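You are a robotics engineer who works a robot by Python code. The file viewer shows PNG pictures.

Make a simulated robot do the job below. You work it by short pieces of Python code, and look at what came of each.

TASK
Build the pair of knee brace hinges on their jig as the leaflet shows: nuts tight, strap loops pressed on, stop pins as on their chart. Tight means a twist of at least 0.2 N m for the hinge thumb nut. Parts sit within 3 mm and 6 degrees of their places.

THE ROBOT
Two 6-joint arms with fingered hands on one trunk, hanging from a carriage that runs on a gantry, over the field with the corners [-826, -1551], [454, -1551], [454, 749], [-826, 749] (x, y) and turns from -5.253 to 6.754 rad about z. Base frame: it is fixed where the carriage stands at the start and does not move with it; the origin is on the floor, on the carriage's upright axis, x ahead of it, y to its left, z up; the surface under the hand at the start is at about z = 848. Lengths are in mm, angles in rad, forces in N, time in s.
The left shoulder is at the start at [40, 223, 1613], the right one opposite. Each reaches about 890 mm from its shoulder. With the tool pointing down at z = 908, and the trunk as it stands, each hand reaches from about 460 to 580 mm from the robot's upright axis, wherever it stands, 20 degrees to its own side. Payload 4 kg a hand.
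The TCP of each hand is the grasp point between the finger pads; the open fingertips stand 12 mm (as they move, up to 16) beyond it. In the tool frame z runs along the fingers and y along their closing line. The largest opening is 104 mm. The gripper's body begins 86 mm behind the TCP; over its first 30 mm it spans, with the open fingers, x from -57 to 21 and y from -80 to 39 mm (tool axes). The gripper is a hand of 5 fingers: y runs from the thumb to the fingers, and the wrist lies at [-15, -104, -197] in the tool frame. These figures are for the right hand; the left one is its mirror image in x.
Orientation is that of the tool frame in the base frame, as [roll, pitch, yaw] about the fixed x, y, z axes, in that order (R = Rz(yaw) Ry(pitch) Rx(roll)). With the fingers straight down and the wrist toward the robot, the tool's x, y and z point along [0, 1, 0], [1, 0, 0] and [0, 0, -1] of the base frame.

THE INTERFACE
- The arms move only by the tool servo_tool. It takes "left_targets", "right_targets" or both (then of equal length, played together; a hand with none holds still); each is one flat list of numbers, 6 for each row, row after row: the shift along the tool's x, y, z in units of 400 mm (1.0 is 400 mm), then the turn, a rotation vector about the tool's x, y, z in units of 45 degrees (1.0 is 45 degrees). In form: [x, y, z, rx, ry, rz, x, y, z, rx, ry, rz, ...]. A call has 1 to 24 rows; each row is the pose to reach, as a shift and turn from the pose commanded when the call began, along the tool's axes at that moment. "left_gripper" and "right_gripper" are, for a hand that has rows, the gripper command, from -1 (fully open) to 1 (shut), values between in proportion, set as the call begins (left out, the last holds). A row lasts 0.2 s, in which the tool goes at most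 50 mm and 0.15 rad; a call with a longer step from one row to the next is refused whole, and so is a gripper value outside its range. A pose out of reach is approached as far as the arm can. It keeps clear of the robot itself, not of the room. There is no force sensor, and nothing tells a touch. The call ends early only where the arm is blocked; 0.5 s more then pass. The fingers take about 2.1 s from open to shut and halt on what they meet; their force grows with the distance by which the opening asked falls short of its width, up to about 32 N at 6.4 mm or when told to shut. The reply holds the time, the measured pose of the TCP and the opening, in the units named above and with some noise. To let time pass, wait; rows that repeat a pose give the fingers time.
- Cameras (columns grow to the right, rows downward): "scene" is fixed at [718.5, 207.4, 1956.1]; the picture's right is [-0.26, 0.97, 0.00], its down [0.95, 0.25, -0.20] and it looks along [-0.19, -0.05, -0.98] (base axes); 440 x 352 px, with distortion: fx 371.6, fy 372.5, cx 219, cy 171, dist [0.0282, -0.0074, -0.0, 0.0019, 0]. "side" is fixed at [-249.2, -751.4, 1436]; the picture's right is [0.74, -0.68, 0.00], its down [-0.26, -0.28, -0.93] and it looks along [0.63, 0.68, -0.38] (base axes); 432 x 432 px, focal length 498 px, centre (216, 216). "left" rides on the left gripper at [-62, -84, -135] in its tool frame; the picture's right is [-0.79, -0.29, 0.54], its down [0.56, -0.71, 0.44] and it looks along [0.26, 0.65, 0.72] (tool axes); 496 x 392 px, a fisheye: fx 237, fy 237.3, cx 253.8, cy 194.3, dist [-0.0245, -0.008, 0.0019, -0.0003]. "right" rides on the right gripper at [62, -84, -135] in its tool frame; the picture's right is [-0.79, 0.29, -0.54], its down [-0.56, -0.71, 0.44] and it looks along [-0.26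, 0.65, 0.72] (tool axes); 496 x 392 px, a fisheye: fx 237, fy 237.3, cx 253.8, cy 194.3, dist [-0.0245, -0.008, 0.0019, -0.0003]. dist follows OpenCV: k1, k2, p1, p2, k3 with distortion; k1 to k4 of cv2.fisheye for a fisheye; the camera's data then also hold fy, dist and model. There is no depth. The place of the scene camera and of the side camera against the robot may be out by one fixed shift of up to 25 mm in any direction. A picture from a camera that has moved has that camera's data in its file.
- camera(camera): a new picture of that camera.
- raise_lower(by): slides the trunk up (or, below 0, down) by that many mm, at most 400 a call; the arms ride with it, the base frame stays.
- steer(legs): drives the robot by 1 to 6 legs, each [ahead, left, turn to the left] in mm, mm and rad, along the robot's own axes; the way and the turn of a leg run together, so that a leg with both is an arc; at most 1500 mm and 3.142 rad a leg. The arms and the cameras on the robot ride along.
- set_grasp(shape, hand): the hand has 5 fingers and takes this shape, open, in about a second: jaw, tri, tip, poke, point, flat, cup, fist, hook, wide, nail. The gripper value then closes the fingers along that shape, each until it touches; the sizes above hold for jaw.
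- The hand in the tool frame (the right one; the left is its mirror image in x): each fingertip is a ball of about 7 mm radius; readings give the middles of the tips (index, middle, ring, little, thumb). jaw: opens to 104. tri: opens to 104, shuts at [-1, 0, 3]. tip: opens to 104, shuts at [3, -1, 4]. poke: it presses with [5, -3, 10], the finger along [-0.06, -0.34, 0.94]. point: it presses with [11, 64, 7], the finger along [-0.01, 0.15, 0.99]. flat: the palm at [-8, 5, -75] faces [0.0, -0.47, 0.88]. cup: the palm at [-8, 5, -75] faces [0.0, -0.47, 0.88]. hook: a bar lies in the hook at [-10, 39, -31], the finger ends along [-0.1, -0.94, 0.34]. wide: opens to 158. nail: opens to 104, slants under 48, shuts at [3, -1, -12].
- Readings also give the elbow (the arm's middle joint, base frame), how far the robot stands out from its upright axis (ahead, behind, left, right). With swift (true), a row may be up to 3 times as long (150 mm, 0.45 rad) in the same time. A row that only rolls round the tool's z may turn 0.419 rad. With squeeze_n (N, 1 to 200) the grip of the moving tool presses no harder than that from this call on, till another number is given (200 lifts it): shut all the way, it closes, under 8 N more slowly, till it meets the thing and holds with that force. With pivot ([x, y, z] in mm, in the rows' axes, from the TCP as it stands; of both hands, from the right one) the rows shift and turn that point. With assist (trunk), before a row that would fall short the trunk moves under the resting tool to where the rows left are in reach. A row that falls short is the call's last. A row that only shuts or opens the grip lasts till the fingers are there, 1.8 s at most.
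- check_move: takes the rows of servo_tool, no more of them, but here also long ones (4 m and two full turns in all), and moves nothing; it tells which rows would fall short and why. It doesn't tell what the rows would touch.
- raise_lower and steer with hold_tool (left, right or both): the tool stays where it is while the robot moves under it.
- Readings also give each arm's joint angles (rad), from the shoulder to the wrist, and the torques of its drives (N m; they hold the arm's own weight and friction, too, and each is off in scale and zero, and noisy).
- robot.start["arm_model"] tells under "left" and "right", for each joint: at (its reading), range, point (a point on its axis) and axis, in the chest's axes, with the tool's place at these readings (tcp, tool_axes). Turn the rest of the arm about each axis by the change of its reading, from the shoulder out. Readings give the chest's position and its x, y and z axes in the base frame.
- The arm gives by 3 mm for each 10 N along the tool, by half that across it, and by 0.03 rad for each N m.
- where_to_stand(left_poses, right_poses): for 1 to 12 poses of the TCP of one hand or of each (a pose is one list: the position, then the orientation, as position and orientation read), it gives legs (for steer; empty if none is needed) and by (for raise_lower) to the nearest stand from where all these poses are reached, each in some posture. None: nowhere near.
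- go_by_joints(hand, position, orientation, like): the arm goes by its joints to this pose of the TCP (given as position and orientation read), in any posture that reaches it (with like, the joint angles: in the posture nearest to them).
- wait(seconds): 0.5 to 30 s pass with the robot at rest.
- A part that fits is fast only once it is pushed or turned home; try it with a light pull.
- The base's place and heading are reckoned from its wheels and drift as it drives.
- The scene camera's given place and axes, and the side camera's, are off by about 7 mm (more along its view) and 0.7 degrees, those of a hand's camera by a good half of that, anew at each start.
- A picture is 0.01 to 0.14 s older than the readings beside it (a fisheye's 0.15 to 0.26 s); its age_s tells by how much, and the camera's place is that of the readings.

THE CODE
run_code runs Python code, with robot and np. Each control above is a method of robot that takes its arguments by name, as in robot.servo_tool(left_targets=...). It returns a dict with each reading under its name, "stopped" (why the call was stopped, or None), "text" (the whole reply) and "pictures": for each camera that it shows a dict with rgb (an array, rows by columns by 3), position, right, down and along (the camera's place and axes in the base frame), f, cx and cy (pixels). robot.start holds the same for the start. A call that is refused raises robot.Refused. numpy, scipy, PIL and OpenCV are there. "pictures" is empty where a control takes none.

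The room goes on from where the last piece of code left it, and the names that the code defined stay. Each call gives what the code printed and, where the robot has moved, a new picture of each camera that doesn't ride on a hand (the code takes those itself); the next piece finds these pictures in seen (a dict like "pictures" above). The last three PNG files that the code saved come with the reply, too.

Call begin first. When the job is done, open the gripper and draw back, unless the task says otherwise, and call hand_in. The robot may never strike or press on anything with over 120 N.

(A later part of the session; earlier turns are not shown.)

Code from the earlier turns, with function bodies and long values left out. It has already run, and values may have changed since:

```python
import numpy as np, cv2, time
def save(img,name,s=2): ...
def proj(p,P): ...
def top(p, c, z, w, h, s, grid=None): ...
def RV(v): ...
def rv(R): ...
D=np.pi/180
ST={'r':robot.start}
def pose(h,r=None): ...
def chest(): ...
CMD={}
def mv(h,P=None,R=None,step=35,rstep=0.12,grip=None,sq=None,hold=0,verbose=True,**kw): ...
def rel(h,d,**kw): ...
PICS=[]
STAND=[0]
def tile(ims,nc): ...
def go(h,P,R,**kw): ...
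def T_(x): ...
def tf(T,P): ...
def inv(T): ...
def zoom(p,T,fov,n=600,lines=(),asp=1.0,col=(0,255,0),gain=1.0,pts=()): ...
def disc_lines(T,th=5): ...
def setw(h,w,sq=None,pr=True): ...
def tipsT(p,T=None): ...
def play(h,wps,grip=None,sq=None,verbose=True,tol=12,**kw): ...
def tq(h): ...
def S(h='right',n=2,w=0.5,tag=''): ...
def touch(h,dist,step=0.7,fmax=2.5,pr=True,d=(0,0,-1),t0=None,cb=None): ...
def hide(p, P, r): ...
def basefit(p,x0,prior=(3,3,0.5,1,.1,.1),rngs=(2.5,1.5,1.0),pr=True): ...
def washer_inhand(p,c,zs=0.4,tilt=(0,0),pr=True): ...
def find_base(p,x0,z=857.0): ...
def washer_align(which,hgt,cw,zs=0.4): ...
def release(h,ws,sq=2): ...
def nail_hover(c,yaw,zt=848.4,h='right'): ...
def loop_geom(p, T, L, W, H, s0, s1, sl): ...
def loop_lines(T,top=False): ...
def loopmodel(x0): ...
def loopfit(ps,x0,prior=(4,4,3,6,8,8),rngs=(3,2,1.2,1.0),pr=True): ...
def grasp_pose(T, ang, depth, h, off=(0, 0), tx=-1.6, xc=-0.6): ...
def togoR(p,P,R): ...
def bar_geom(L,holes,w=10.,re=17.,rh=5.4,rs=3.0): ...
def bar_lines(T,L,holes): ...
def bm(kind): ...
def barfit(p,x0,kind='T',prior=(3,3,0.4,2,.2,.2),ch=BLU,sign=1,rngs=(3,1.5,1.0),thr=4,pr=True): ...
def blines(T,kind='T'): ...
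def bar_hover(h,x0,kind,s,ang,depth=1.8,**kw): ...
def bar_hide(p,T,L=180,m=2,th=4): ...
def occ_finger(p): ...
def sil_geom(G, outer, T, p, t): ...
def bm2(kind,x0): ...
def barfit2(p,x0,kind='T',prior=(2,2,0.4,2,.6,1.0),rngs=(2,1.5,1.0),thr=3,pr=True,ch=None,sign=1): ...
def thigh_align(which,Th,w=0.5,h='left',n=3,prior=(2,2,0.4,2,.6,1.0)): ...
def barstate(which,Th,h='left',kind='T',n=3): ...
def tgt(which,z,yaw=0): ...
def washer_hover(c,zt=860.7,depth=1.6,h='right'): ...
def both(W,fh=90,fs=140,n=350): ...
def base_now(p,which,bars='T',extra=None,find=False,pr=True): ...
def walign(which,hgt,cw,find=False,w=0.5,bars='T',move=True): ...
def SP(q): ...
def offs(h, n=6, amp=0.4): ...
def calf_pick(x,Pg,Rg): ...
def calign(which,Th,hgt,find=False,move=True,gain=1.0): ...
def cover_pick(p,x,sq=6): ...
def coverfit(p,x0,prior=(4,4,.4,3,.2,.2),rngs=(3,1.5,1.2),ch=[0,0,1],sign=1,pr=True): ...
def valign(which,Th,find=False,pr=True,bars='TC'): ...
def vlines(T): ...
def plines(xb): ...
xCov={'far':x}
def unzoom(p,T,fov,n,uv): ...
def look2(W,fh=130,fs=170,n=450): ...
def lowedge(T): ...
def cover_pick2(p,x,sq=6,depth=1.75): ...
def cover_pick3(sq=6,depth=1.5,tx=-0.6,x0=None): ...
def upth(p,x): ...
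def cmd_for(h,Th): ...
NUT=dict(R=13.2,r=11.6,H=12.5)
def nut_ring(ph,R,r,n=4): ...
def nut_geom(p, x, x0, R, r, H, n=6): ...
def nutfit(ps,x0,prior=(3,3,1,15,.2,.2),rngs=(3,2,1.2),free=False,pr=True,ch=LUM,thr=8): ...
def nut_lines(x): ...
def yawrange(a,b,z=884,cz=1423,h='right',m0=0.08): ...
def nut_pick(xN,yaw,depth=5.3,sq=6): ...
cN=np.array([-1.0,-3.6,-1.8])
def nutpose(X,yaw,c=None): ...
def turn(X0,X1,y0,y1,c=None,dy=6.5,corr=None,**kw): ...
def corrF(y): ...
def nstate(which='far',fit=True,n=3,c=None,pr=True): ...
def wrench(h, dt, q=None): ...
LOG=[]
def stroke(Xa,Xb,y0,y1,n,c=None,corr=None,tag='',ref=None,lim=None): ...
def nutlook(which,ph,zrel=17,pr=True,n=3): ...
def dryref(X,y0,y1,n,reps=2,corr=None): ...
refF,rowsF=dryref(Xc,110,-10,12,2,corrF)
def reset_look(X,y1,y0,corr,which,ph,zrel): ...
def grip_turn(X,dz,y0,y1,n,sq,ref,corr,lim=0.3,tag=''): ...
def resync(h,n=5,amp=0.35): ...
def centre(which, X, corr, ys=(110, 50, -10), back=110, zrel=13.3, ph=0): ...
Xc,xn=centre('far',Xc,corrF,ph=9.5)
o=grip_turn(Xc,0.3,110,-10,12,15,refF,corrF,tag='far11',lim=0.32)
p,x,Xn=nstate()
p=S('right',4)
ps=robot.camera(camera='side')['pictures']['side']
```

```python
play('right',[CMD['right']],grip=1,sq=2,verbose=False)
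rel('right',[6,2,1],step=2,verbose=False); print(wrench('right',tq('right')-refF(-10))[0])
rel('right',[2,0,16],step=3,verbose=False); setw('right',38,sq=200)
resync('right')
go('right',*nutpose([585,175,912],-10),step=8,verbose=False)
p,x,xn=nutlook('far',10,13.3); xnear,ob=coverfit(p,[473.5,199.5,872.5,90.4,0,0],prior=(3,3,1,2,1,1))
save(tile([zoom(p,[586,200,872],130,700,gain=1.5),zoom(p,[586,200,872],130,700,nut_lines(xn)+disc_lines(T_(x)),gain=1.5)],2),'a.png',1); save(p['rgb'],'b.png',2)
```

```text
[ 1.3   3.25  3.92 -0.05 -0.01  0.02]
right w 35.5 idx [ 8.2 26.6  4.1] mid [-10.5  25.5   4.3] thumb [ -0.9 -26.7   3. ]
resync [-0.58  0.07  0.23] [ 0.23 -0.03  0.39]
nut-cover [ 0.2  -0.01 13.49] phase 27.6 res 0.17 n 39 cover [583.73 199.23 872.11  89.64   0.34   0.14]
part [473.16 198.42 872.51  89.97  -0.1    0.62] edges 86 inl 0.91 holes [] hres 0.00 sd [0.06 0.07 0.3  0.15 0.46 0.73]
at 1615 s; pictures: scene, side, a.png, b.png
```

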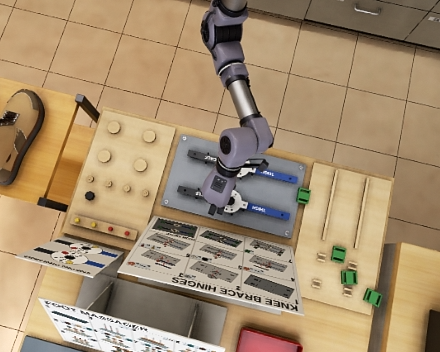

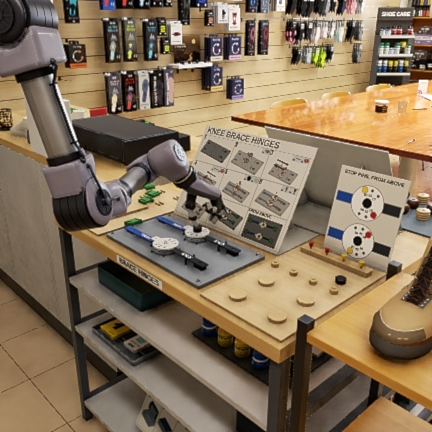

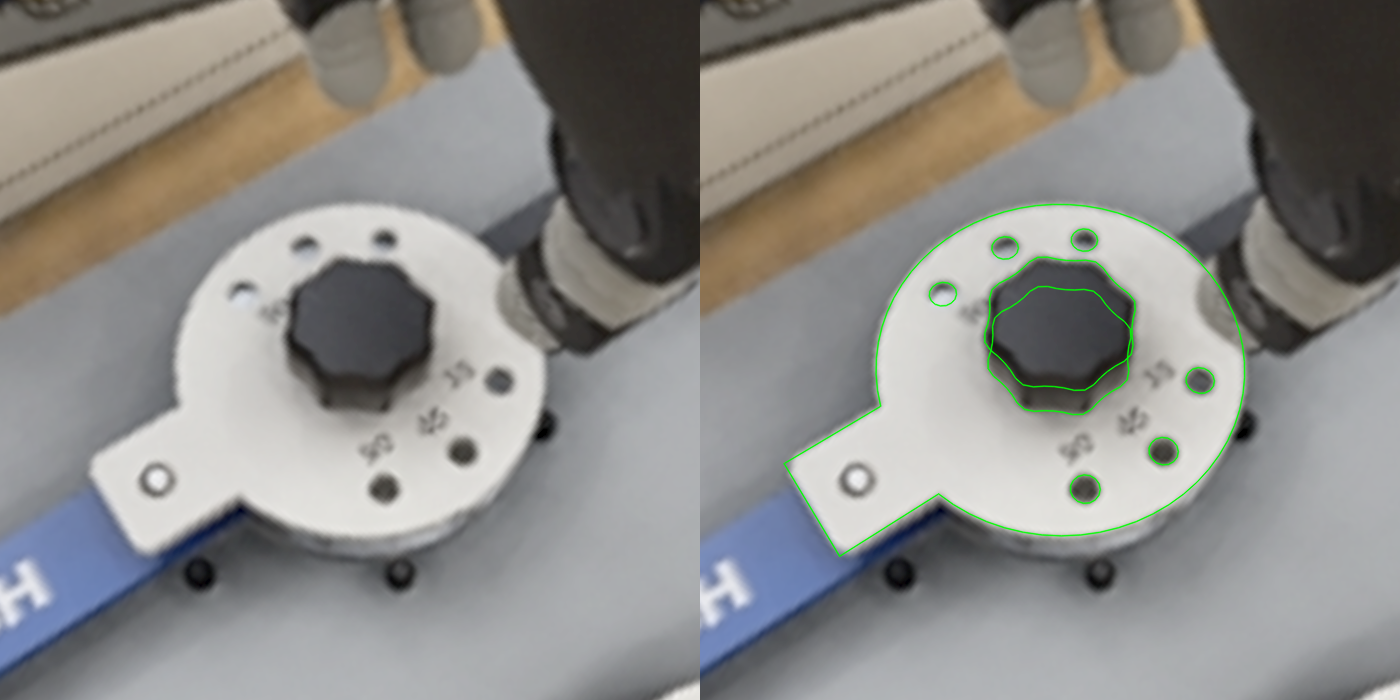

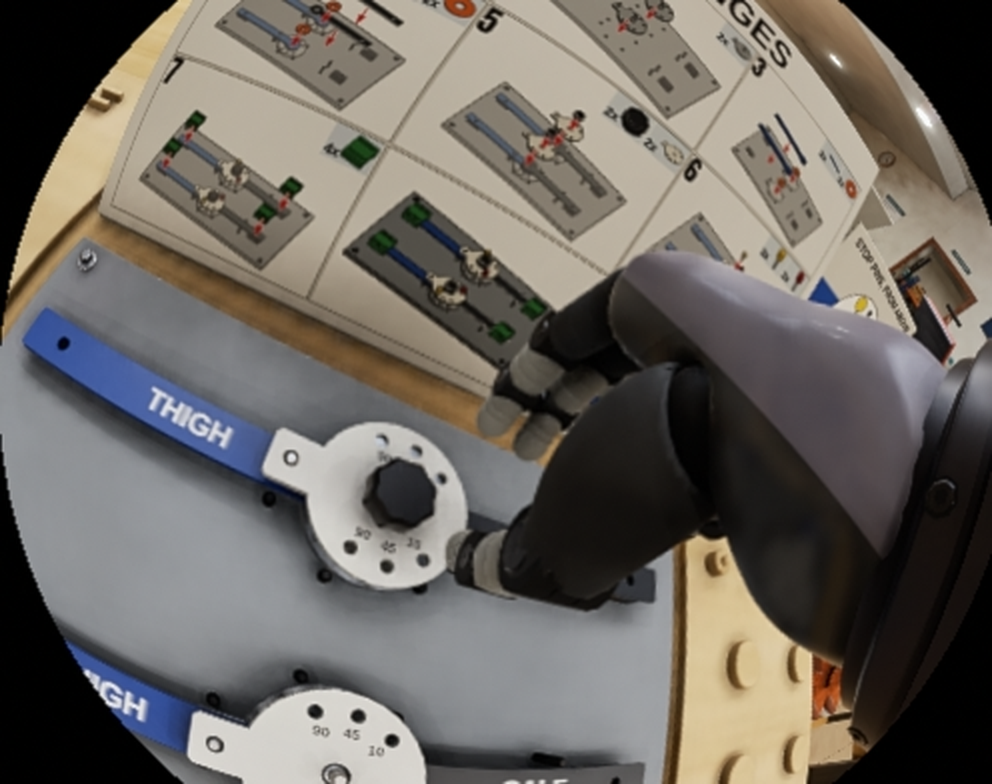

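```python
cN=np.array([-1.3,0.0,-1.8])
zero=lambda y: np.zeros(3)
def hover_centre(which,yaw,X,ph,zrel=13.4,hz=15):
    for k in range(2):
        go('right',*nutpose(X+[0,0,hz-2*k],yaw),step=6,verbose=False)
        p,x,xn=nutlook(which,ph,zrel); ph=xn[3]; e=tf(p['T'],cN)-x[:3]-[0,0,hz-2*k+14.0]; X=X-e*(1 if k==0 else 0.5); print('e',e)
    return X,x,xn
def gstate(which,ph,zrel=13.4,pic=True):
    p=S('right',2); x0=xCov[which]; q=dict(p); hide(q,[[x0[0],x0[1],886],[x0[0],x0[1],878]],16)
    x,ob=coverfit(q,[x0[0],x0[1],872.5,x0[3],0,0],prior=(4,4,1.5,2,3,3),rngs=(3,1.5,1.2),pr=False)
    c_=tf(inv(p['T']),tf(T_(x),[0,0,zrel])); t=p['tips'][[0,1,4]]
    print('cover',x,'nut in tool',c_,'radii',np.hypot(*(t[:,:2]-c_[:2]).T).round(1),'w',ST['r']['right_width'])
    return p,x
xCov['far']=np.array([584,199.2,872.5,89.7,0,0])
yaw=32
Xc,x,xn=hover_centre('far',yaw,np.array([584,199.2,886.4]),27.6)
go('right',*nutpose(Xc+[0,0,3],yaw),step=5,verbose=False); touch('right',3,1,2.5)
setw('right',27); t0=tq('right'); ims=[]
for w in (23,19.5):
    setw('right',w); p,x=gstate('far',27.6); print(wrench('right',tq('right')-t0)[0]); ims.append(zoom(p,[585,200,878],90,600,gain=1.6))
save(tile(ims,2),'a.png',1)
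```

```text
nut-cover [ 0.12  0.   13.58] phase 28.0 res 0.17 n 29 cover [584.47 200.44 873.02  89.21  -0.07   0.03]
e [ 0.49  0.06 -0.18]
nut-cover [ 0.13  0.07 13.35] phase 29.6 res 0.19 n 28 cover [584.52 200.12 873.44  89.33  -0.18   0.38]
e [ 0.43  0.02 -0.24]
touch 886.9:0.1 885.9:-3.0 884.9:-3.7 F [ 2.8   0.82 -3.75] read [582.1 200.6 886.2] 
right w 28.0 idx [ 7.7 21.1  4.3] mid [-9.6 21.   3.9] thumb [ -0.4 -23.9   2.8]
right w 22.8 idx [ 7.1 18.7  4.3] mid [-10.5  19.6   3.5] thumb [ -0.5 -18.8   3.5]
cover [583.8  200.51 871.08  88.4    1.34  -1.9 ] nut in tool [-1.04  0.42  1.07] radii [20.  21.4 19.2] w 22.2
[ 2.58 -0.06 -2.    0.07  0.03  0.05]
right w 22.1 idx [ 6.7 15.8  3.8] mid [-10.   17.9   2.3] thumb [  0.  -17.9   2.1]
cover [583.44 200.1  872.38  88.84   0.44   1.2 ] nut in tool [-1.56  0.87 -0.64] radii [17.7 18.  17.9] w 21.7
[ 1.12 -0.53 -2.15  0.11  0.03  0.08]
at 1626 s; pictures: scene, side, a.png
```

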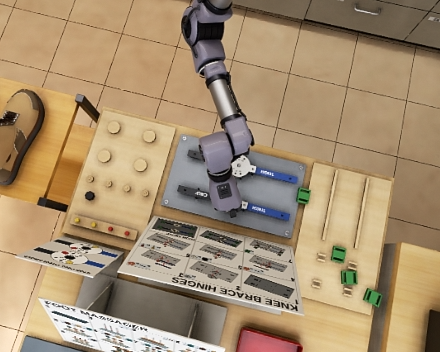

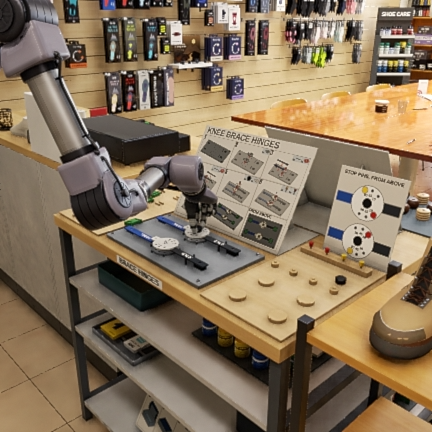

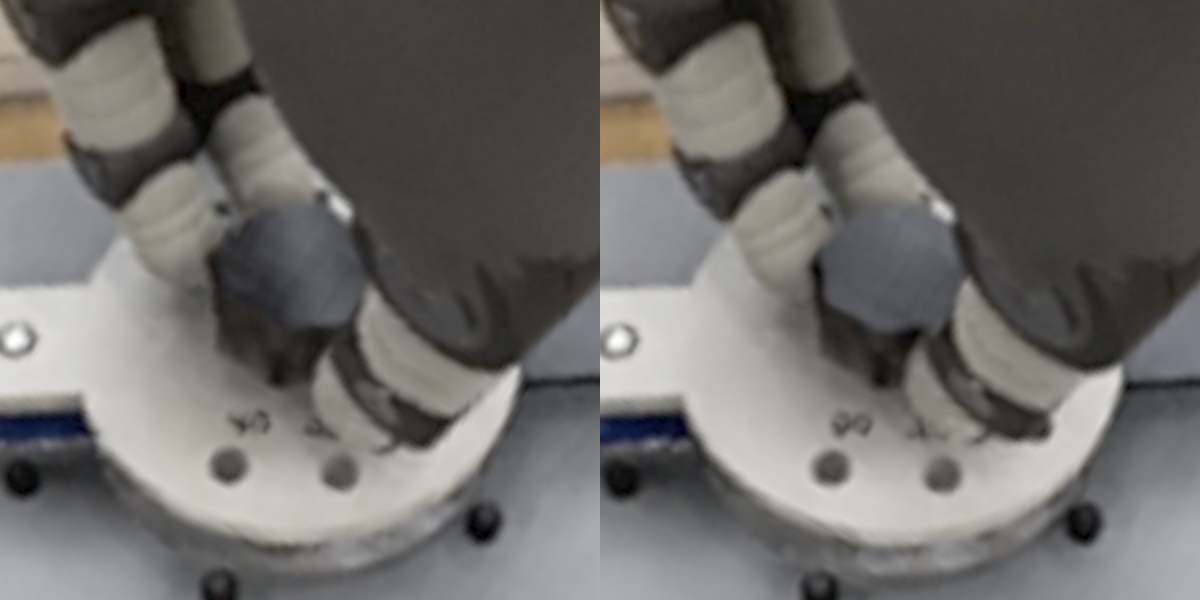

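```python
setw('right',18)
def small_turn(X,y0,n,dy,ref,lim=0.35,flim=6,corr=zero,every=100,which='far'):
    out=[]; y=y0; ims=[]
    for k in range(n):
        turn(X,X,y,y-dy,dy=2,corr=corr); y-=dy; P,R=pose('right'); W=wrench('right',tq('right')-ref(y))[0]; t=np.array(ST['r']['right_fingertips'])[[0,1,4]]
        print('%5.1f'%y,'F',W[:3].round(1),'Mz %.2f'%W[5],'dRz %.2f'%(rv(R@CMD['right'][1].T)[2]/D),'dP',(P-CMD['right'][0]).round(1),'tips',t.ravel().round(1).tolist(),ST['r']['right_width']); out.append(W)
        if np.hypot(*W[:2])>flim or (len(out)>1 and (out[-1][5]+out[-2][5])/2>lim): break
    return y,np.array(out)
X=Xc-[0,0,0.8]; go('right',*nutpose(X,yaw),verbose=False)
y,W=small_turn(X,yaw,8,3,refF)
p,x=gstate('far',27.6); save(zoom(p,[585,200,878],90,600,gain=1.6),'a.png',1)
```

```text
right w 20.4 idx [ 7.3 16.9  1.9] mid [-9.6 17.   3.6] thumb [  0.  -16.8   2.5]
 29.0 F [-0.1  1.   2.5] Mz -0.04 dRz -0.11 dP [0.6 0.9 0.7] tips [6.4, 15.0, 4.0, -9.6, 16.9, 4.2, 1.2, -17.0, 2.9] 18.4
 26.0 F [-1.2  1.8  3.6] Mz -0.07 dRz 0.14 dP [0.7 0.7 0.3] tips [6.4, 15.0, 4.0, -10.8, 15.9, 4.1, 1.0, -16.0, 1.8] 18.4
 23.0 F [ 0.4 -0.2 -0.5] Mz -0.03 dRz -0.24 dP [1.  0.4 0.6] tips [6.9, 16.1, 4.1, -10.8, 15.9, 4.1, -0.7, -16.8, 2.3] 18.7
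 20.0 F [-0.5  0.3  1.1] Mz -0.05 dRz -0.05 dP [1.  1.4 0.5] tips [7.5, 13.3, 3.9, -10.0, 14.7, 4.4, 0.0, -16.1, 3.0] 15.0
 17.0 F [-0.6  0.4  2.1] Mz 0.00 dRz -0.09 dP [ 1.  -0.3  1.6] tips [6.6, 15.1, 4.1, -9.3, 15.0, 4.2, 0.4, -16.7, 3.0] 18.7
 14.0 F [ 1.8  0.7 -0.6] Mz -0.07 dRz 0.22 dP [0.7 0.1 1.8] tips [6.8, 14.1, 4.4, -9.3, 14.4, 3.6, 0.6, -15.0, 3.0] 14.8
 11.0 F [-0.8  0.5  3.2] Mz 0.01 dRz -0.05 dP [ 1.  -0.7  2. ] tips [7.4, 16.0, 4.2, -10.4, 17.7, 4.0, -0.1, -18.0, 3.2] 19.8
  8.0 F [-0.2  2.5  1.6] Mz 0.04 dRz 0.15 dP [1.1 1.6 0.6] tips [7.0, 12.9, 3.3, -10.1, 15.2, 5.1, -0.1, -16.2, 2.9] 12.2
cover [584.57 197.82 871.74  88.06   1.01   0.94] nut in tool [-3.55 -0.02 -0.34] radii [18.2 17.3 17.8] w 17.0
at 1636 s; pictures: scene, side, a.png
```

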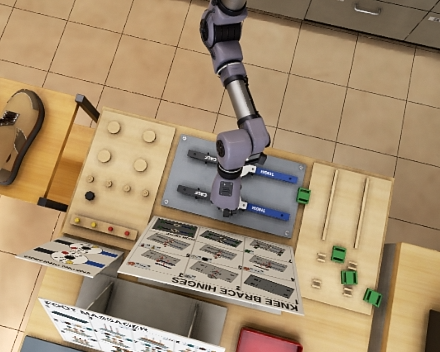

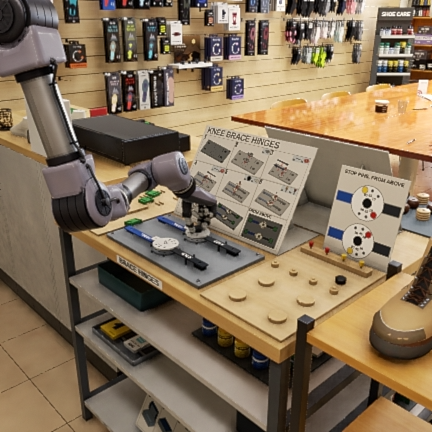

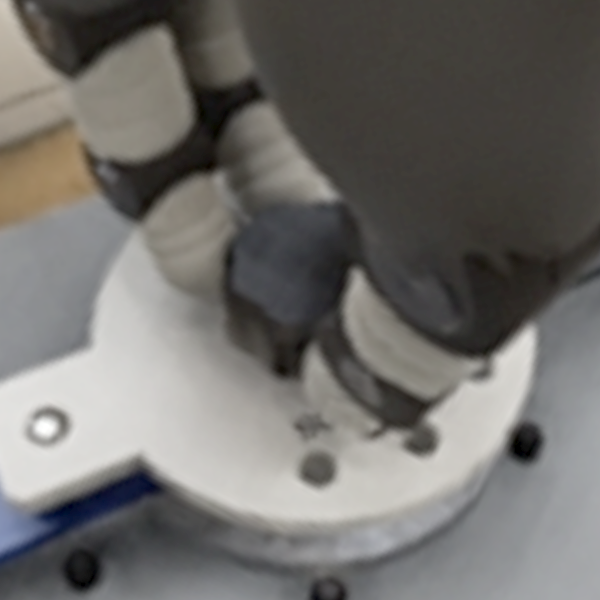

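```python
setw('right',38); go('right',*nutpose(X+[0,0,16],y),step=5,verbose=False)
p,x,xn=nutlook('far',27.6-24,13.3); a=zoom(p,[585,200,878],90,600,nut_lines(xn),gain=1.6)
go('right',*nutpose(X+[-60,-60,10],y),step=15,verbose=False)
p,x2,xn2=nutlook('far',xn[3],13.3)
save(tile([a,zoom(p,[585,200,878],90,600,gain=2.0)],2),'a.png',1)
for tag,o_ in LOG:
    if tag.startswith('far'): print(tag,np.round([(r['tips'][0,1]+r['tips'][1,1])/2-r['tips'][2,1] for r in o_],1),'tipz',np.mean([r['tips'][:,2] for r in o_],0).round(1))
```

```text
right w 38.9 idx [ 7.5 25.9  4.7] mid [-9.7 25.2  4.4] thumb [ -0.1 -27.1   2.6]
nut-cover [ 0.37  0.41 13.01] phase 41.3 res 0.21 n 32 cover [584.81 199.76 872.74  88.23   0.     0.24]
nut-cover [-0.05  0.19 13.34] phase 44.5 res 0.24 n 39 cover [585.22 198.78 872.67  88.36  -0.17   0.06]
far1 [33.4 33.4 33.4 33.4 33.7 33.7 33.7 34.4] tipz [4.5 4.3 3.6]
far2 [33.4 34.3 36.2 35.8 35.8 35.8 35.8 35.8 35.8 35.1 35.1 34.3] tipz [3.8 4.1 2.9]
far3 [33.4 33.9 33.9 33.9 33.6 33.  33.  33.  33.  33.2 33.7 33. ] tipz [3.8 3.9 3.1]
far4 [34.  34.2 34.  34.4 34.4 34.4 34.4 34.4 34.4 34.4 34.4 34.4] tipz [3.6 3.8 3. ]
far5 [33.4 33.4 33.6 33.6 33.6 33.6 33.6 33.6 33.6 33.6 31.5 32.6] tipz [4.4 2.8 3. ]
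far6 [33.8 33.2 33.2 33.2 33.  33.  32.4 32.4 32.8 32.8 32.6 32.6] tipz [4.  4.5 3. ]
far7 [34.6 35.  34.  33.8 33.8 33.1 34.2 34.2 33.8 33.8 33.8 33.8] tipz [3.9 3.5 3.2]
far8 [33.2 33.2 33.2 32.8 32.6 31.  32.7 32.2 32.2 32.2 32.2 33. ] tipz [4.3 3.6 3.3]
far9 [32.2 31.7 31.7 33.2 33.4 33.8 31.8 31.8 31.8 30.8 31.8 31.8] tipz [3.8 3.2 2.7]
far10 [30.6 29.6 30.6 30.2 30.2 30.2 30.  30.  29.2 29.2 29.2 30.2] tipz [3.1 3.9 2.6]
far11 [26.4 23.6  4.   1.2  1.2  1.2  1.2  1.2  1.8  0.7  1.5  1.5] tipz [ 4.6  3.4 -2.2]
at 1642 s; pictures: scene, side, a.png
```

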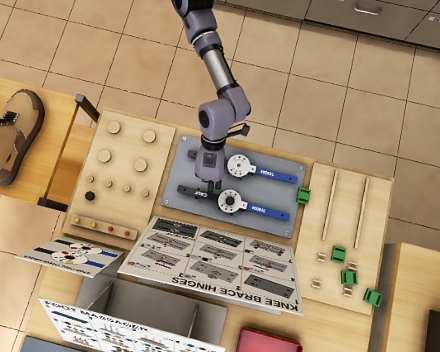

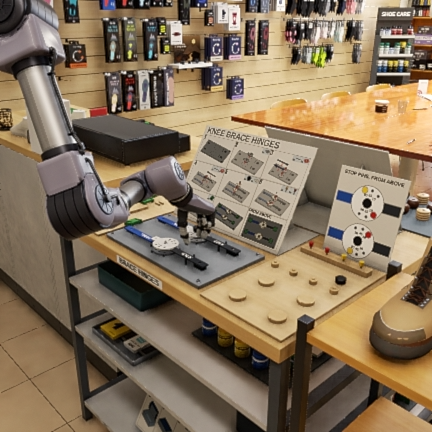

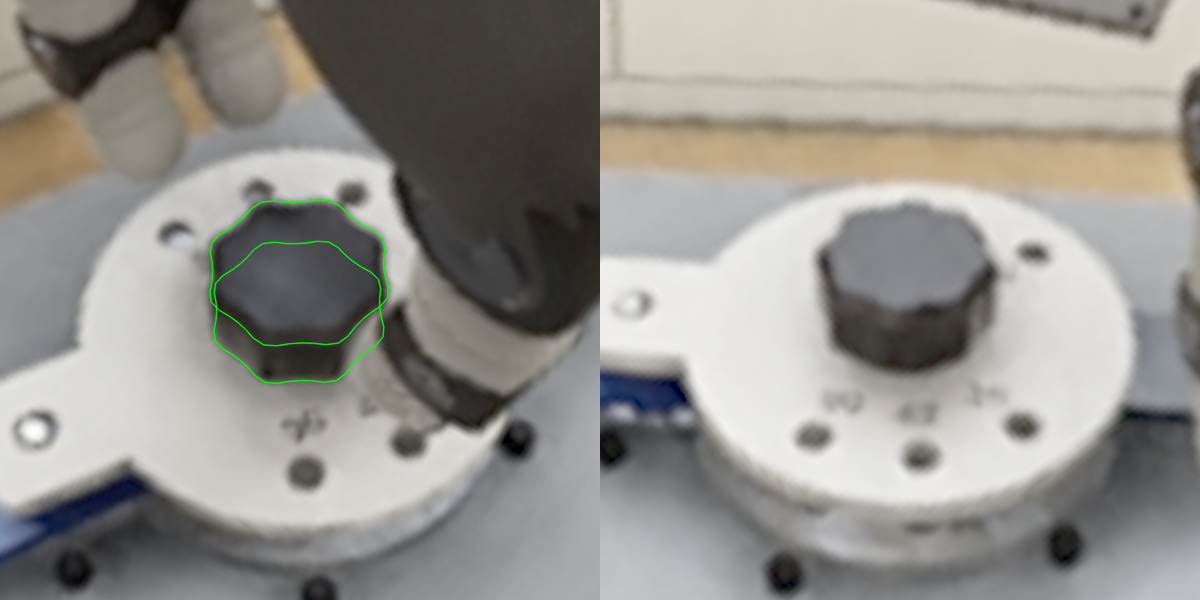

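```python
def mon_stroke(which,X,ph,y0,y1,ref,corr,w=20.3,dy=6,lim=0.3,press=0.7,zrel=13.2,flim=6):
    X,x,xn=hover_centre(which,y0,X,ph,zrel); cr=lambda y: corr(y)-corr(y0)
    go('right',*nutpose(X+[0,0,3],y0),step=5,verbose=False); go('right',*nutpose(X,y0),step=1.5,verbose=False)
    setw('right',26,sq=200,pr=False); t=setw('right',w,pr=False); X2=X-[0,0,press]; go('right',*nutpose(X2,y0),verbose=False)
    y=y0; rows=[]; why='end'
    while y>y1+0.1:
        turn(X2,X2,y,y-dy,dy=3,corr=cr); y-=dy; P,R=pose('right'); W=wrench('right',tq('right')-ref(y))[0]; t=np.array(ST['r']['right_fingertips'])[[0,1,4]]
        rows.append([y,*W[:3],W[5],(t[0,1]+t[1,1])/2-t[2,1],t[2,0]-(t[0,0]+t[1,0])/2,rv(R@CMD['right'][1].T)[2]/D])
        if np.hypot(*W[:2])>flim: why='side'; break
        if rows[-1][5]<27.5: why='grip'; break
        if len(rows)>1 and (rows[-1][4]+rows[-2][4])/2>lim: why='twist'; break
    rows=np.array(rows); print(why,'y',y,'meanF',rows[:,1:4].mean(0).round(1),'\n Mz',rows[:,4].round(2).tolist(),'\n gap',rows[:,5].round(1).tolist(),'\n shear',rows[:,6].round(1).tolist(),'\n dRz',rows[:,7].round(2).tolist())
    return X,y,xn,why,rows
def let_go(which,X,y,ph,zrel=13.2):
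    setw('right',38,pr=False); rel('right',[0,0,16],step=5,verbose=False); p,x,xn=nutlook(which,ph,zrel); return p,x,xn
xCov['far']=np.array([584.8,199.5,872.5,88.3,0,0])
go('right',*nutpose(X+[0,0,17],y),step=15,verbose=False); turn(X+[0,0,17],X+[0,0,17],y,74)
Xc,y,xn0,why,rows=mon_stroke('far',Xc,43,74,-10,refF,corrF)
p,x,xn=let_go('far',Xc,y,xn0[3]-(74-y)); print('turned mod45',(xn0[3]-xn[3])%45,'hand',(74-y)%45)
save(zoom(p,[585,200,878],90,600,nut_lines(xn),gain=1.6),'a.png',1)
```

```text
nut-cover [ 0.19  0.19 13.83] phase 43.3 res 0.22 n 33 cover [583.8  201.54 872.38  88.61  -0.09   0.11]
e [ 0.66 -1.67  0.58]
nut-cover [ 0.22  0.13 13.64] phase 41.2 res 0.18 n 29 cover [585.08 201.97 872.7   88.69  -0.18   0.45]
e [-0.13  0.38  0.31]
end y -10 meanF [-0.3 -0.8  4. ] 
 Mz [-0.11, 0.06, -0.06, -0.01, 0.11, -0.15, -0.11, -0.1, -0.05, -0.04, -0.06, -0.0, -0.02, 0.08] 
 gap [35.3, 29.5, 35.4, 36.5, 36.9, 36.9, 36.4, 36.2, 37.2, 28.6, 35.0, 35.1, 37.0, 35.8] 
 shear [2.8, 2.4, 1.7, 0.9, 0.7, 0.7, 2.2, 1.8, 2.2, 2.5, 2.4, 2.4, 0.9, -0.3] 
 dRz [0.19, -0.22, 0.1, -0.2, -0.1, -0.06, -0.02, -0.26, -0.05, -0.01, -0.14, 0.07, -0.17, 0.16]
nut-cover [-0.07 -0.17 13.36] phase 1.2 res 0.15 n 31 cover [585.5  202.52 872.93  89.52   0.12   0.44]
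turned mod45 39.988234856153355 hand 39
at 1671 s; pictures: scene, side, a.png
```

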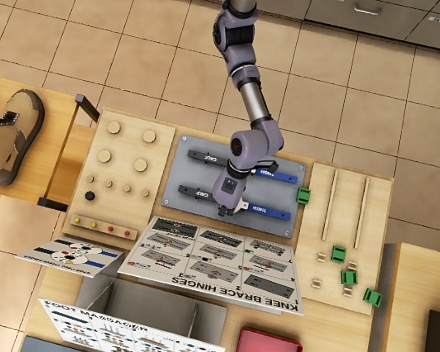

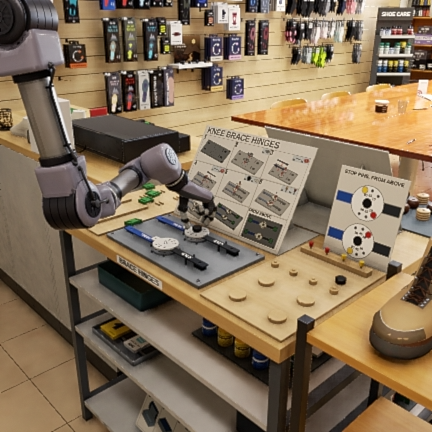

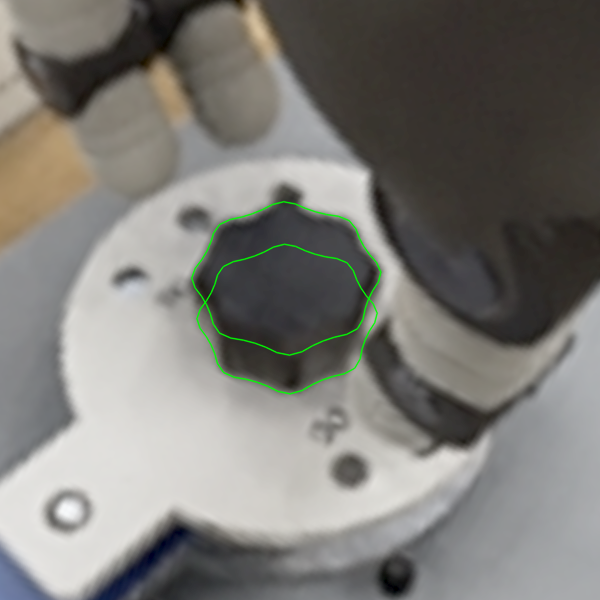

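```python
def in_cover(p,which,zrel=13.5,x0=None):
    x0=xCov[which] if x0 is None else x0; q=dict(p); hide(q,[[x0[0],x0[1],872.5+zrel],[x0[0],x0[1],878]],15.5)
    x,ob=coverfit(q,[x0[0],x0[1],872.5,x0[3],0,0],prior=(4,4,.02,2,.02,.02),rngs=(4,2,1.2),pr=False)
    r=dict(p); r['position']=p['position']-(x[:3]-[0,0,872.5]); return r,x,ob[2].sum()
def nut_joint(ps,which,zrel,ph=None):
    rs=[in_cover(p,which,zrel)[0] for p in ps]; best=None
    for ph_ in ((0,15,30) if ph is None else (ph,)):
        xn,o2=nutfit(rs,[0,0,872.5+zrel,ph_,0,0],prior=(1,1,2,15,.05,.05),rngs=(2.5,1.5,1.2),pr=False)
        r=np.concatenate([np.abs(((proj(pp,nut_geom(pp,xn,xn,*NUT.values())[0])-u)*nn).sum(1))[ok] for pp,u,ok,nn in o2]); sc=np.minimum(r,0.6).mean()
        if best is None or sc<best[0]: best=(sc,xn)
    xn=best[1]; return np.r_[xn[:2],xn[2]-872.5,xn[3]%45,best[0]]
cand=[q for q in PICS if q['h']=='right' and q['stand']==STAND[0] and q['tips'][0][1]>22 and 896<q['tool'][0][2]<912 and np.hypot(q['tool'][0][0]-585,q['tool'][0][1]-200)<12]
yw=lambda q: np.arctan2(q['tool'][1][1,1],q['tool'][1][0,1])/D
print([(q['id'],round(yw(q))) for q in cand])
keep=xCov['far']; xCov['far']=np.array([585.3,199.8,872.5,89.8,0,0])
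for a,b in zip(cand[:-1],cand[1:]):
    if abs(yw(a)+10)<3 and abs(yw(b)-110)<3 and b['id']==a['id']+1: print(a['id'],nut_joint([SP(a),SP(b)],'far',14.2))
xCov['far']=x.copy()
def multi_look(which,X,y_now,ys=(-10,-50,30,70,110),zrel=13.4):
    XU=X+[0,0,18]; ps=[]; go('right',*nutpose(XU,y_now),step=6,verbose=False)
    for y_ in ys:
        if y_!=y_now: turn(XU,XU,y_now,y_)
        y_now=y_; ps.append(S('right',3))
    print('all',nut_joint(ps,which,zrel)); 
    if -10 in ys and 110 in ys: print('pair',nut_joint([ps[ys.index(-10)],ps[ys.index(110)]],which,zrel))
    return ps
ps=multi_look('far',np.r_[x[:2],Xc[2]],-10)
```

```text
[(376, -10), (377, 110), (379, -10), (380, 110), (381, -10), (382, 110), (383, -10), (384, 110), (385, -10), (386, 110), (387, -10), (388, 110), (389, -10), (390, 110), (391, -10), (392, 110), (393, 110), (394, -10), (395, 110), (396, -10), (397, 109), (398, 109), (399, 110), (400, 50), (401, -10), (405, 32), (406, 32), (410, 8), (412, 74), (413, 74), (414, -10)]
376 [-0.39 -0.29 16.04 24.8   0.19]
379 [-0.27  0.02 15.78 42.35  0.18]
381 [-0.3   0.1  15.34 21.11  0.18]
383 [-0.2  -0.01 15.03 39.39  0.19]
385 [-0.13 -0.17 14.84 16.34  0.19]
387 [-0.17 -0.02 14.69 28.64  0.16]
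389 [ 0.23 -0.09 13.99 42.69  0.16]
391 [ 0.18 -0.07 13.81 18.53  0.16]
394 [ 0.52 -0.03 13.31 29.04  0.18]
396 [ 0.39  0.38 13.19 10.33  0.15]
all [ 0.18 -0.4  12.88  0.99  0.22]
pair [ 0.11 -0.55 12.8   1.65  0.21]
at 1684 s; pictures: scene, side
```

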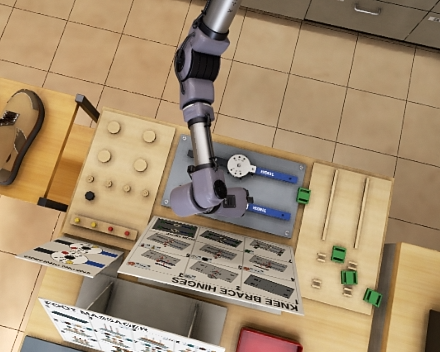

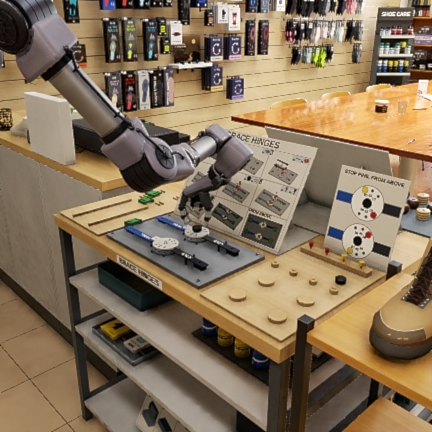

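```python
import inspect
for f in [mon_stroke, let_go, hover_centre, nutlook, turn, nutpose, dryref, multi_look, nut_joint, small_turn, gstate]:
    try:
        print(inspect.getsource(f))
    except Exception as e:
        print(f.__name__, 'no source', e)
```

```text
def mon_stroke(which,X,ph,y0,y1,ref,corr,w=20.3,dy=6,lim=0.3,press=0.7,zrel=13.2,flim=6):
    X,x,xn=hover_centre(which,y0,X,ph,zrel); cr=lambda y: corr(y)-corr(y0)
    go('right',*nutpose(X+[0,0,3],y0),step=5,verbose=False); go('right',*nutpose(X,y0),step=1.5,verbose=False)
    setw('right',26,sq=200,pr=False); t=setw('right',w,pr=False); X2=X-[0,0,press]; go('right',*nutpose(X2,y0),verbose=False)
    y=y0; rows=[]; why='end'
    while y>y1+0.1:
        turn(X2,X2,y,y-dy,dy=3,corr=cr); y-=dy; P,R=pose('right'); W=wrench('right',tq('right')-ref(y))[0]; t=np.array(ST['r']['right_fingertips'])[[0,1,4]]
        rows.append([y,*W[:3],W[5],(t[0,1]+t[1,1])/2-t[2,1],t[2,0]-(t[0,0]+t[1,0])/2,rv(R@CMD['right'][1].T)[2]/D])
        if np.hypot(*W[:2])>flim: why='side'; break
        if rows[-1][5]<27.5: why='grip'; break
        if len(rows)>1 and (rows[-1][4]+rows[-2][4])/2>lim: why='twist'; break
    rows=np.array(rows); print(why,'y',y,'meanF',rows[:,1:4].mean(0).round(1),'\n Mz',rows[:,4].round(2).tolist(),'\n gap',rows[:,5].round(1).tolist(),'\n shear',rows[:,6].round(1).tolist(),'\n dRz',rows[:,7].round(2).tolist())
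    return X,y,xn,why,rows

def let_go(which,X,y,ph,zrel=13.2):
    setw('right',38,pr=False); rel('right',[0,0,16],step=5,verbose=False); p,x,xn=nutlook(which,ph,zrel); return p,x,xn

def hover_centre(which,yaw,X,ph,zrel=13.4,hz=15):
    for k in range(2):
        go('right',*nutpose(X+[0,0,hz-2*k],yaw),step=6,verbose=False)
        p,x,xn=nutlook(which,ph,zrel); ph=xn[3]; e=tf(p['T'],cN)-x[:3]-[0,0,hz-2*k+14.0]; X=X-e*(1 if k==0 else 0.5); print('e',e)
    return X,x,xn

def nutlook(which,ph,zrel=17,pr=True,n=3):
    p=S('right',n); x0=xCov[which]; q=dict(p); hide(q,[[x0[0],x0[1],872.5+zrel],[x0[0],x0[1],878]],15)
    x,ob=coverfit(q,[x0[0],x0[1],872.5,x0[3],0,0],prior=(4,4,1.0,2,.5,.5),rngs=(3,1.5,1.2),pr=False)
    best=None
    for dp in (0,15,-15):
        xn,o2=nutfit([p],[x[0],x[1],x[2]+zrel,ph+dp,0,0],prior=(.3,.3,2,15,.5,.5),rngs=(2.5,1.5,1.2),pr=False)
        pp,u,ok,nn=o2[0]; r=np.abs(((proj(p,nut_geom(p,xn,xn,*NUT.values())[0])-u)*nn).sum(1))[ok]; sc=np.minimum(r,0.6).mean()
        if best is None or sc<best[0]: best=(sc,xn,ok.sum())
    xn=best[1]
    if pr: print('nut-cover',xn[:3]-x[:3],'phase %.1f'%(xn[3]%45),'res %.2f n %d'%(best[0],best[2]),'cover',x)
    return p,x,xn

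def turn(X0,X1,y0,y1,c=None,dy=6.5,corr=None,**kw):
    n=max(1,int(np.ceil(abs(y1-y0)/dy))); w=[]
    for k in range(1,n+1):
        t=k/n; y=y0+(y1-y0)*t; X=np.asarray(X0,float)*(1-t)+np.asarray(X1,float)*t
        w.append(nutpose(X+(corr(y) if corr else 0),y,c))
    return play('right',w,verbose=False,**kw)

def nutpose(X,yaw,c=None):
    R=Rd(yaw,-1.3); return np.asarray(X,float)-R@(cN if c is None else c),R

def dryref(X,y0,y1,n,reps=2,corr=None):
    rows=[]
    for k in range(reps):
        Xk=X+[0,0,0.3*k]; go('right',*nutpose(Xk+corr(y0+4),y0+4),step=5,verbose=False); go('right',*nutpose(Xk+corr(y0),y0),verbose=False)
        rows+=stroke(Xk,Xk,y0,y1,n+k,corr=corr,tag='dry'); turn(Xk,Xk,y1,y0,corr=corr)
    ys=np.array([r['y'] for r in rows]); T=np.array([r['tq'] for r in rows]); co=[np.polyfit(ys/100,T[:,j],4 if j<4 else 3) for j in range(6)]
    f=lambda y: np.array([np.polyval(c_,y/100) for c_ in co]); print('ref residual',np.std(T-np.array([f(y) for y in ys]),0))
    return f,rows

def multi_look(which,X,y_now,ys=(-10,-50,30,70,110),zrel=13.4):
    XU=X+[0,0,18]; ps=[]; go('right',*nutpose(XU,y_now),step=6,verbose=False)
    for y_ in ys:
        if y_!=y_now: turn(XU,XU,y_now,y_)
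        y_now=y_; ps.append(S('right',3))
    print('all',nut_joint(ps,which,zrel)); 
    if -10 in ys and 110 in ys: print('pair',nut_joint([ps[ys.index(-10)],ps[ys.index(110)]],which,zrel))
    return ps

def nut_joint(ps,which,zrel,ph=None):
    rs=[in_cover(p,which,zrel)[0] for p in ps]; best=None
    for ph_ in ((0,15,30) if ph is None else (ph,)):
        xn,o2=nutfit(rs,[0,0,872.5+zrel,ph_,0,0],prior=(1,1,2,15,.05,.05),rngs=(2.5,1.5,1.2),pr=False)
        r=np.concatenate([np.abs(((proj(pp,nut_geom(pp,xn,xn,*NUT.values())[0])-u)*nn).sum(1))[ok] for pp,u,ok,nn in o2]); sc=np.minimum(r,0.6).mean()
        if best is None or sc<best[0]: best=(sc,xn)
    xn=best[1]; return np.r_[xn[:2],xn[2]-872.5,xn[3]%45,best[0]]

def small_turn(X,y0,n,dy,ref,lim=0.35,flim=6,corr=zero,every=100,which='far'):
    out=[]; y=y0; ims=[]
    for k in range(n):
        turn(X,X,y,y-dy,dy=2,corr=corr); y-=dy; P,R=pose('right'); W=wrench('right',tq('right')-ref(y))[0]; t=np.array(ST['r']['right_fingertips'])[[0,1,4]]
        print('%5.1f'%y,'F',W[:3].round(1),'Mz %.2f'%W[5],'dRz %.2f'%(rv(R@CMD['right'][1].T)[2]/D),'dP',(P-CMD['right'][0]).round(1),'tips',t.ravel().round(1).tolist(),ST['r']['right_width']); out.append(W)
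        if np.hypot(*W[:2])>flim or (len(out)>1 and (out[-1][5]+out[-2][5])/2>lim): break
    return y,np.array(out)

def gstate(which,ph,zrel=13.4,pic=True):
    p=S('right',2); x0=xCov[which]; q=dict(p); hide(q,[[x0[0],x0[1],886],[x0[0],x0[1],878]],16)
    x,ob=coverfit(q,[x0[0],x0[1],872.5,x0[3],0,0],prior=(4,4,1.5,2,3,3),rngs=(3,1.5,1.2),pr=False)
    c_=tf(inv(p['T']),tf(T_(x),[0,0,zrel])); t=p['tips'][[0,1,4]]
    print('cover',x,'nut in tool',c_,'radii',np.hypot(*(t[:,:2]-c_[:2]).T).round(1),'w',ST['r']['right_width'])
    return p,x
at 1684 s; pictures: none, as the robot has not moved
```

```python
print(Xc, CMD['right'][0], pose('right')[0])
def full_stroke(which,X,ph,ref,corr,zrel,w=20.3,lim=0.3,y0=110,y1=-10,dy=6):
    resync('right')
    X,y,xn,why,rows=mon_stroke(which,X,ph,y0,y1,ref,corr,w=w,dy=dy,lim=lim,zrel=zrel)
    ph2=(xn[3]-(y0-y))%45
    p,x,xn2=let_go(which,X,y,ph2,zrel)
    XU=X+[0,0,16]; turn(XU,XU,y,y0)
    return X,xn2[3]%45,why,p
Xc,phF,why,p=full_stroke('far',Xc,1,refF,corrF,12.8)
save(p['rgb'] if 'rgb' in p else p['img'],'a',1)
```

```text
[582.7  200.61 885.97] [584.27 202.12 902.17] [584.  202.6 902.6]
resync [-0.05  0.77 -0.21] [-0.07  0.01 -0.37]
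nut-cover [ 0.32 -0.08 12.58] phase 1.5 res 0.11 n 28 cover [584.87 202.2  871.6   89.35   0.11  -0.06]
e [-1.07 -1.88  0.86]
nut-cover [ 0.12 -0.14 12.56] phase 2.2 res 0.15 n 28 cover [584.11 202.79 872.45  89.18  -0.12   0.11]
e [-0.61  0.47 -0.05]
side y 20 meanF [ 0.2 -2.6  5.2] 
 Mz [0.05, 0.07, -0.04, 0.05, -0.19, -0.01, 0.12, 0.09, 0.07, 0.06, -0.0, 0.03, 0.08, 0.01, -0.04] 
 gap [33.0, 32.4, 34.4, 35.0, 35.0, 35.0, 36.6, 36.6, 36.9, 36.9, 36.9, 36.9, 37.1, 36.3, 36.6] 
 shear [0.5, 0.6, 0.8, 0.0, -1.6, -1.6, -2.1, -2.1, -0.8, -0.8, -0.8, -0.8, -0.9, 3.4, 1.9] 
 dRz [0.47, 0.57, 0.56, 0.18, 0.51, 0.5, 0.25, 0.52, 0.51, 0.49, 0.3, 0.51, 0.27, 0.37, 0.58]
nut-cover [ 0.08  0.22 13.05] phase 6.6 res 0.17 n 28 cover [585.36 202.82 871.94  89.6    0.05   0.56]
Traceback (most recent call last):
  File "code223", line 10, in <module>
    save(p['rgb'] if 'rgb' in p else p['img'],'a',1)
    ~~~~^^^^^^^^^^^^^^^^^^^^^^^^^^^^^^^^^^^^^^^^^^^^
ValueError: unknown file extension:
at 1713 s; pictures: scene, side
```

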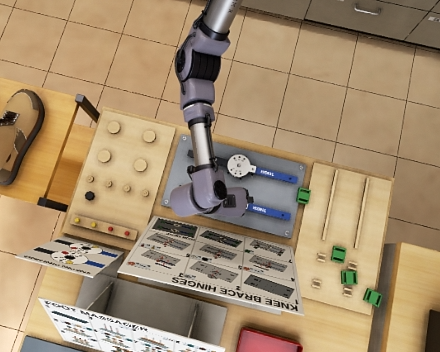

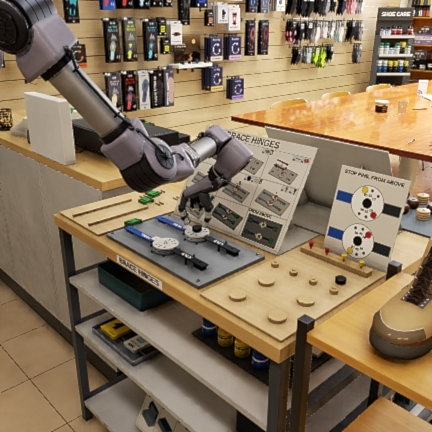

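```python
def mon_stroke(which,X,ph,y0,y1,ref,corr,w=20.3,dy=6,lim=0.3,press=0.7,zrel=13.2,flim=7,home=None):
    X,x,xn=hover_centre(which,y0,X,ph,zrel); cr=lambda y: corr(y)-corr(y0)
    go('right',*nutpose(X+[0,0,3],y0),step=5,verbose=False); go('right',*nutpose(X,y0),step=1.5,verbose=False)
    setw('right',26,sq=200,pr=False); t=setw('right',w,pr=False); X2=X-[0,0,press]
    if home is not None:
        sh=np.clip(np.asarray(home)-x[:2],-1.2,1.2); X2=X2+[sh[0],sh[1],0]; print('shift',sh)
    go('right',*nutpose(X2,y0),verbose=False)
    y=y0; rows=[]; why='end'
    while y>y1+0.1:
        turn(X2,X2,y,y-dy,dy=3,corr=cr); y-=dy; P,R=pose('right'); W=wrench('right',tq('right')-ref(y))[0]; t=np.array(ST['r']['right_fingertips'])[[0,1,4]]
        rows.append([y,*W[:3],W[5],(t[0,1]+t[1,1])/2-t[2,1],t[2,0]-(t[0,0]+t[1,0])/2,rv(R@CMD['right'][1].T)[2]/D])
        if np.hypot(*W[:2])>flim: why='side'; break
        if rows[-1][5]<27.5: why='grip'; break
        if len(rows)>1 and (rows[-1][4]+rows[-2][4])/2>lim: why='twist'; break
    rows=np.array(rows); print(why,'y',y,'meanF',rows[:,1:4].mean(0).round(1),'lastF',rows[-1,1:4].round(1),'\n Mz',rows[:,4].round(2).tolist(),'\n gap',rows[:,5].round(1).tolist(),'\n shear',rows[:,6].round(1).tolist(),'\n dRz',rows[:,7].round(2).tolist())
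    return X2+[0,0,press],y,xn,why,rows
def full_stroke(which,X,ph,ref,corr,zrel,w=20.3,lim=0.3,y0=110,y1=-10,dy=6,home=None):
    resync('right')
    X,y,xn,why,rows=mon_stroke(which,X,ph,y0,y1,ref,corr,w=w,dy=dy,lim=lim,zrel=zrel,home=home)
    ph2=(xn[3]-(y0-y))%45
    p,x,xn2=let_go(which,X,y,ph2,zrel); print('expected phase %.1f'%ph2)
    XU=X+[0,0,16]; turn(XU,XU,y,y0)
    return X,xn2[3]%45,why,p
Xc,phF,why,p=full_stroke('far',Xc,phF,refF,corrF,12.6,home=(585,201))
save(p['rgb'],'a.png',1)
```

```text
resync [ 0.5 -0.5  0.8] [ 0.02 -0.22  0.29]
nut-cover [ 0.04  0.07 13.31] phase 6.7 res 0.12 n 27 cover [584.89 202.12 872.68  89.38  -0.24   0.13]
e [-0.7   1.9  -1.42]
nut-cover [ 0.21  0.16 12.97] phase 5.2 res 0.14 n 32 cover [583.97 201.63 871.64  89.35  -0.19  -0.12]
e [ 0.03 -0.2   0.54]
shift [ 1.03 -0.63]
end y -10 meanF [-0.2 -2.   3.3] lastF [-2.1 -2.8  3.4] 
 Mz [0.16, 0.07, -0.05, 0.11, -0.01, -0.03, 0.24, 0.03, 0.11, 0.08, -0.02, 0.04, 0.11, 0.11, -0.11, 0.13, 0.09, 0.18, 0.01, 0.16] 
 gap [33.5, 34.8, 35.2, 35.2, 34.0, 35.9, 35.8, 35.8, 36.2, 36.2, 36.7, 36.7, 34.8, 35.6, 37.0, 37.6, 37.8, 36.7, 36.4, 34.8] 
 shear [-0.1, 0.5, 0.4, 0.1, -0.2, 0.2, -1.6, -1.6, -0.4, -0.7, -0.5, -0.5, -1.9, -1.4, -1.8, -2.0, -1.6, -3.0, -0.9, -0.6] 
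 dRz [0.3, 0.46, -0.02, 0.24, -0.0, 0.09, 0.02, -0.05, 0.16, 0.03, 0.19, -0.06, 0.27, -0.03, 0.12, 0.05, -0.03, 0.13, -0.06, 0.16]
nut-cover [ 0.12 -0.12 13.32] phase 3.4 res 0.21 n 28 cover [584.49 202.47 873.55  89.68   0.4    0.53]
expected phase 20.2
at 1747 s; pictures: scene, side, a.png
```

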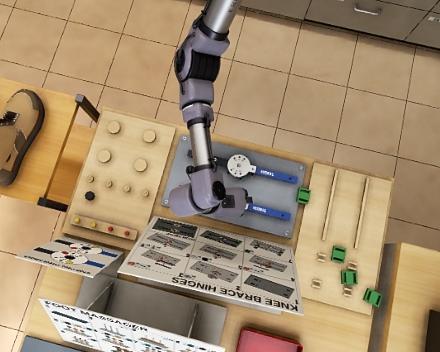

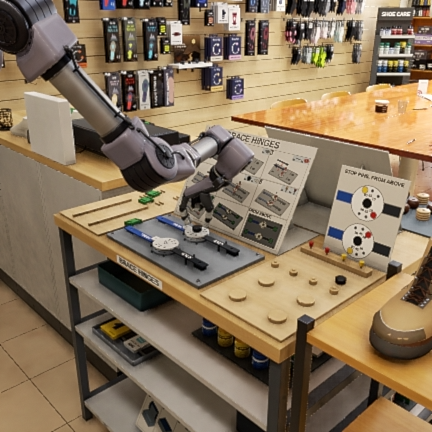

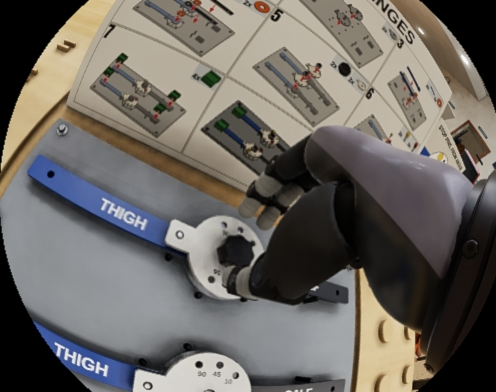

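```python
p0,x0_,xn0=nutlook('far',phF,12.8)
Xc,phF,why,p=full_stroke('far',Xc,phF,refF,corrF,12.8,y1=86,home=(585,201))
p1,x1_,xn1=nutlook('far',phF,12.8)
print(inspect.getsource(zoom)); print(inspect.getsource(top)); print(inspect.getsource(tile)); print(NUT)
```

```text
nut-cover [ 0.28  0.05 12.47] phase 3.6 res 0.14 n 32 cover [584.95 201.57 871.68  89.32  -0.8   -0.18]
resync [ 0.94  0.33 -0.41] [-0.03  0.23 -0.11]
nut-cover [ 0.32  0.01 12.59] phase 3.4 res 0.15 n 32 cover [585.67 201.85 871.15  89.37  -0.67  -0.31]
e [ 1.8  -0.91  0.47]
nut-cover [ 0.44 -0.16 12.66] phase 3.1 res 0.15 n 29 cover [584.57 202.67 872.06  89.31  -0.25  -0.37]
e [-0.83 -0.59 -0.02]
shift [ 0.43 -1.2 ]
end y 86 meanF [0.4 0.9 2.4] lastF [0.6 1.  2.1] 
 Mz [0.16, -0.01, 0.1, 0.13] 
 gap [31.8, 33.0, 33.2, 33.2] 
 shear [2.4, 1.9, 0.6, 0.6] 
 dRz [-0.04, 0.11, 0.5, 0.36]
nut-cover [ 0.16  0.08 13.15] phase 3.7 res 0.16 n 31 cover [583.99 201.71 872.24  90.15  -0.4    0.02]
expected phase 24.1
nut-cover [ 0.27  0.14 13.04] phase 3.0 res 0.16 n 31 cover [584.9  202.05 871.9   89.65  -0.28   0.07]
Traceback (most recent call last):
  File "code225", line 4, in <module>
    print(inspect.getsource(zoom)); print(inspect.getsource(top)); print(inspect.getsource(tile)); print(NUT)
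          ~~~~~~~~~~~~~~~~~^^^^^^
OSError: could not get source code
at 1766 s; pictures: scene, side
```

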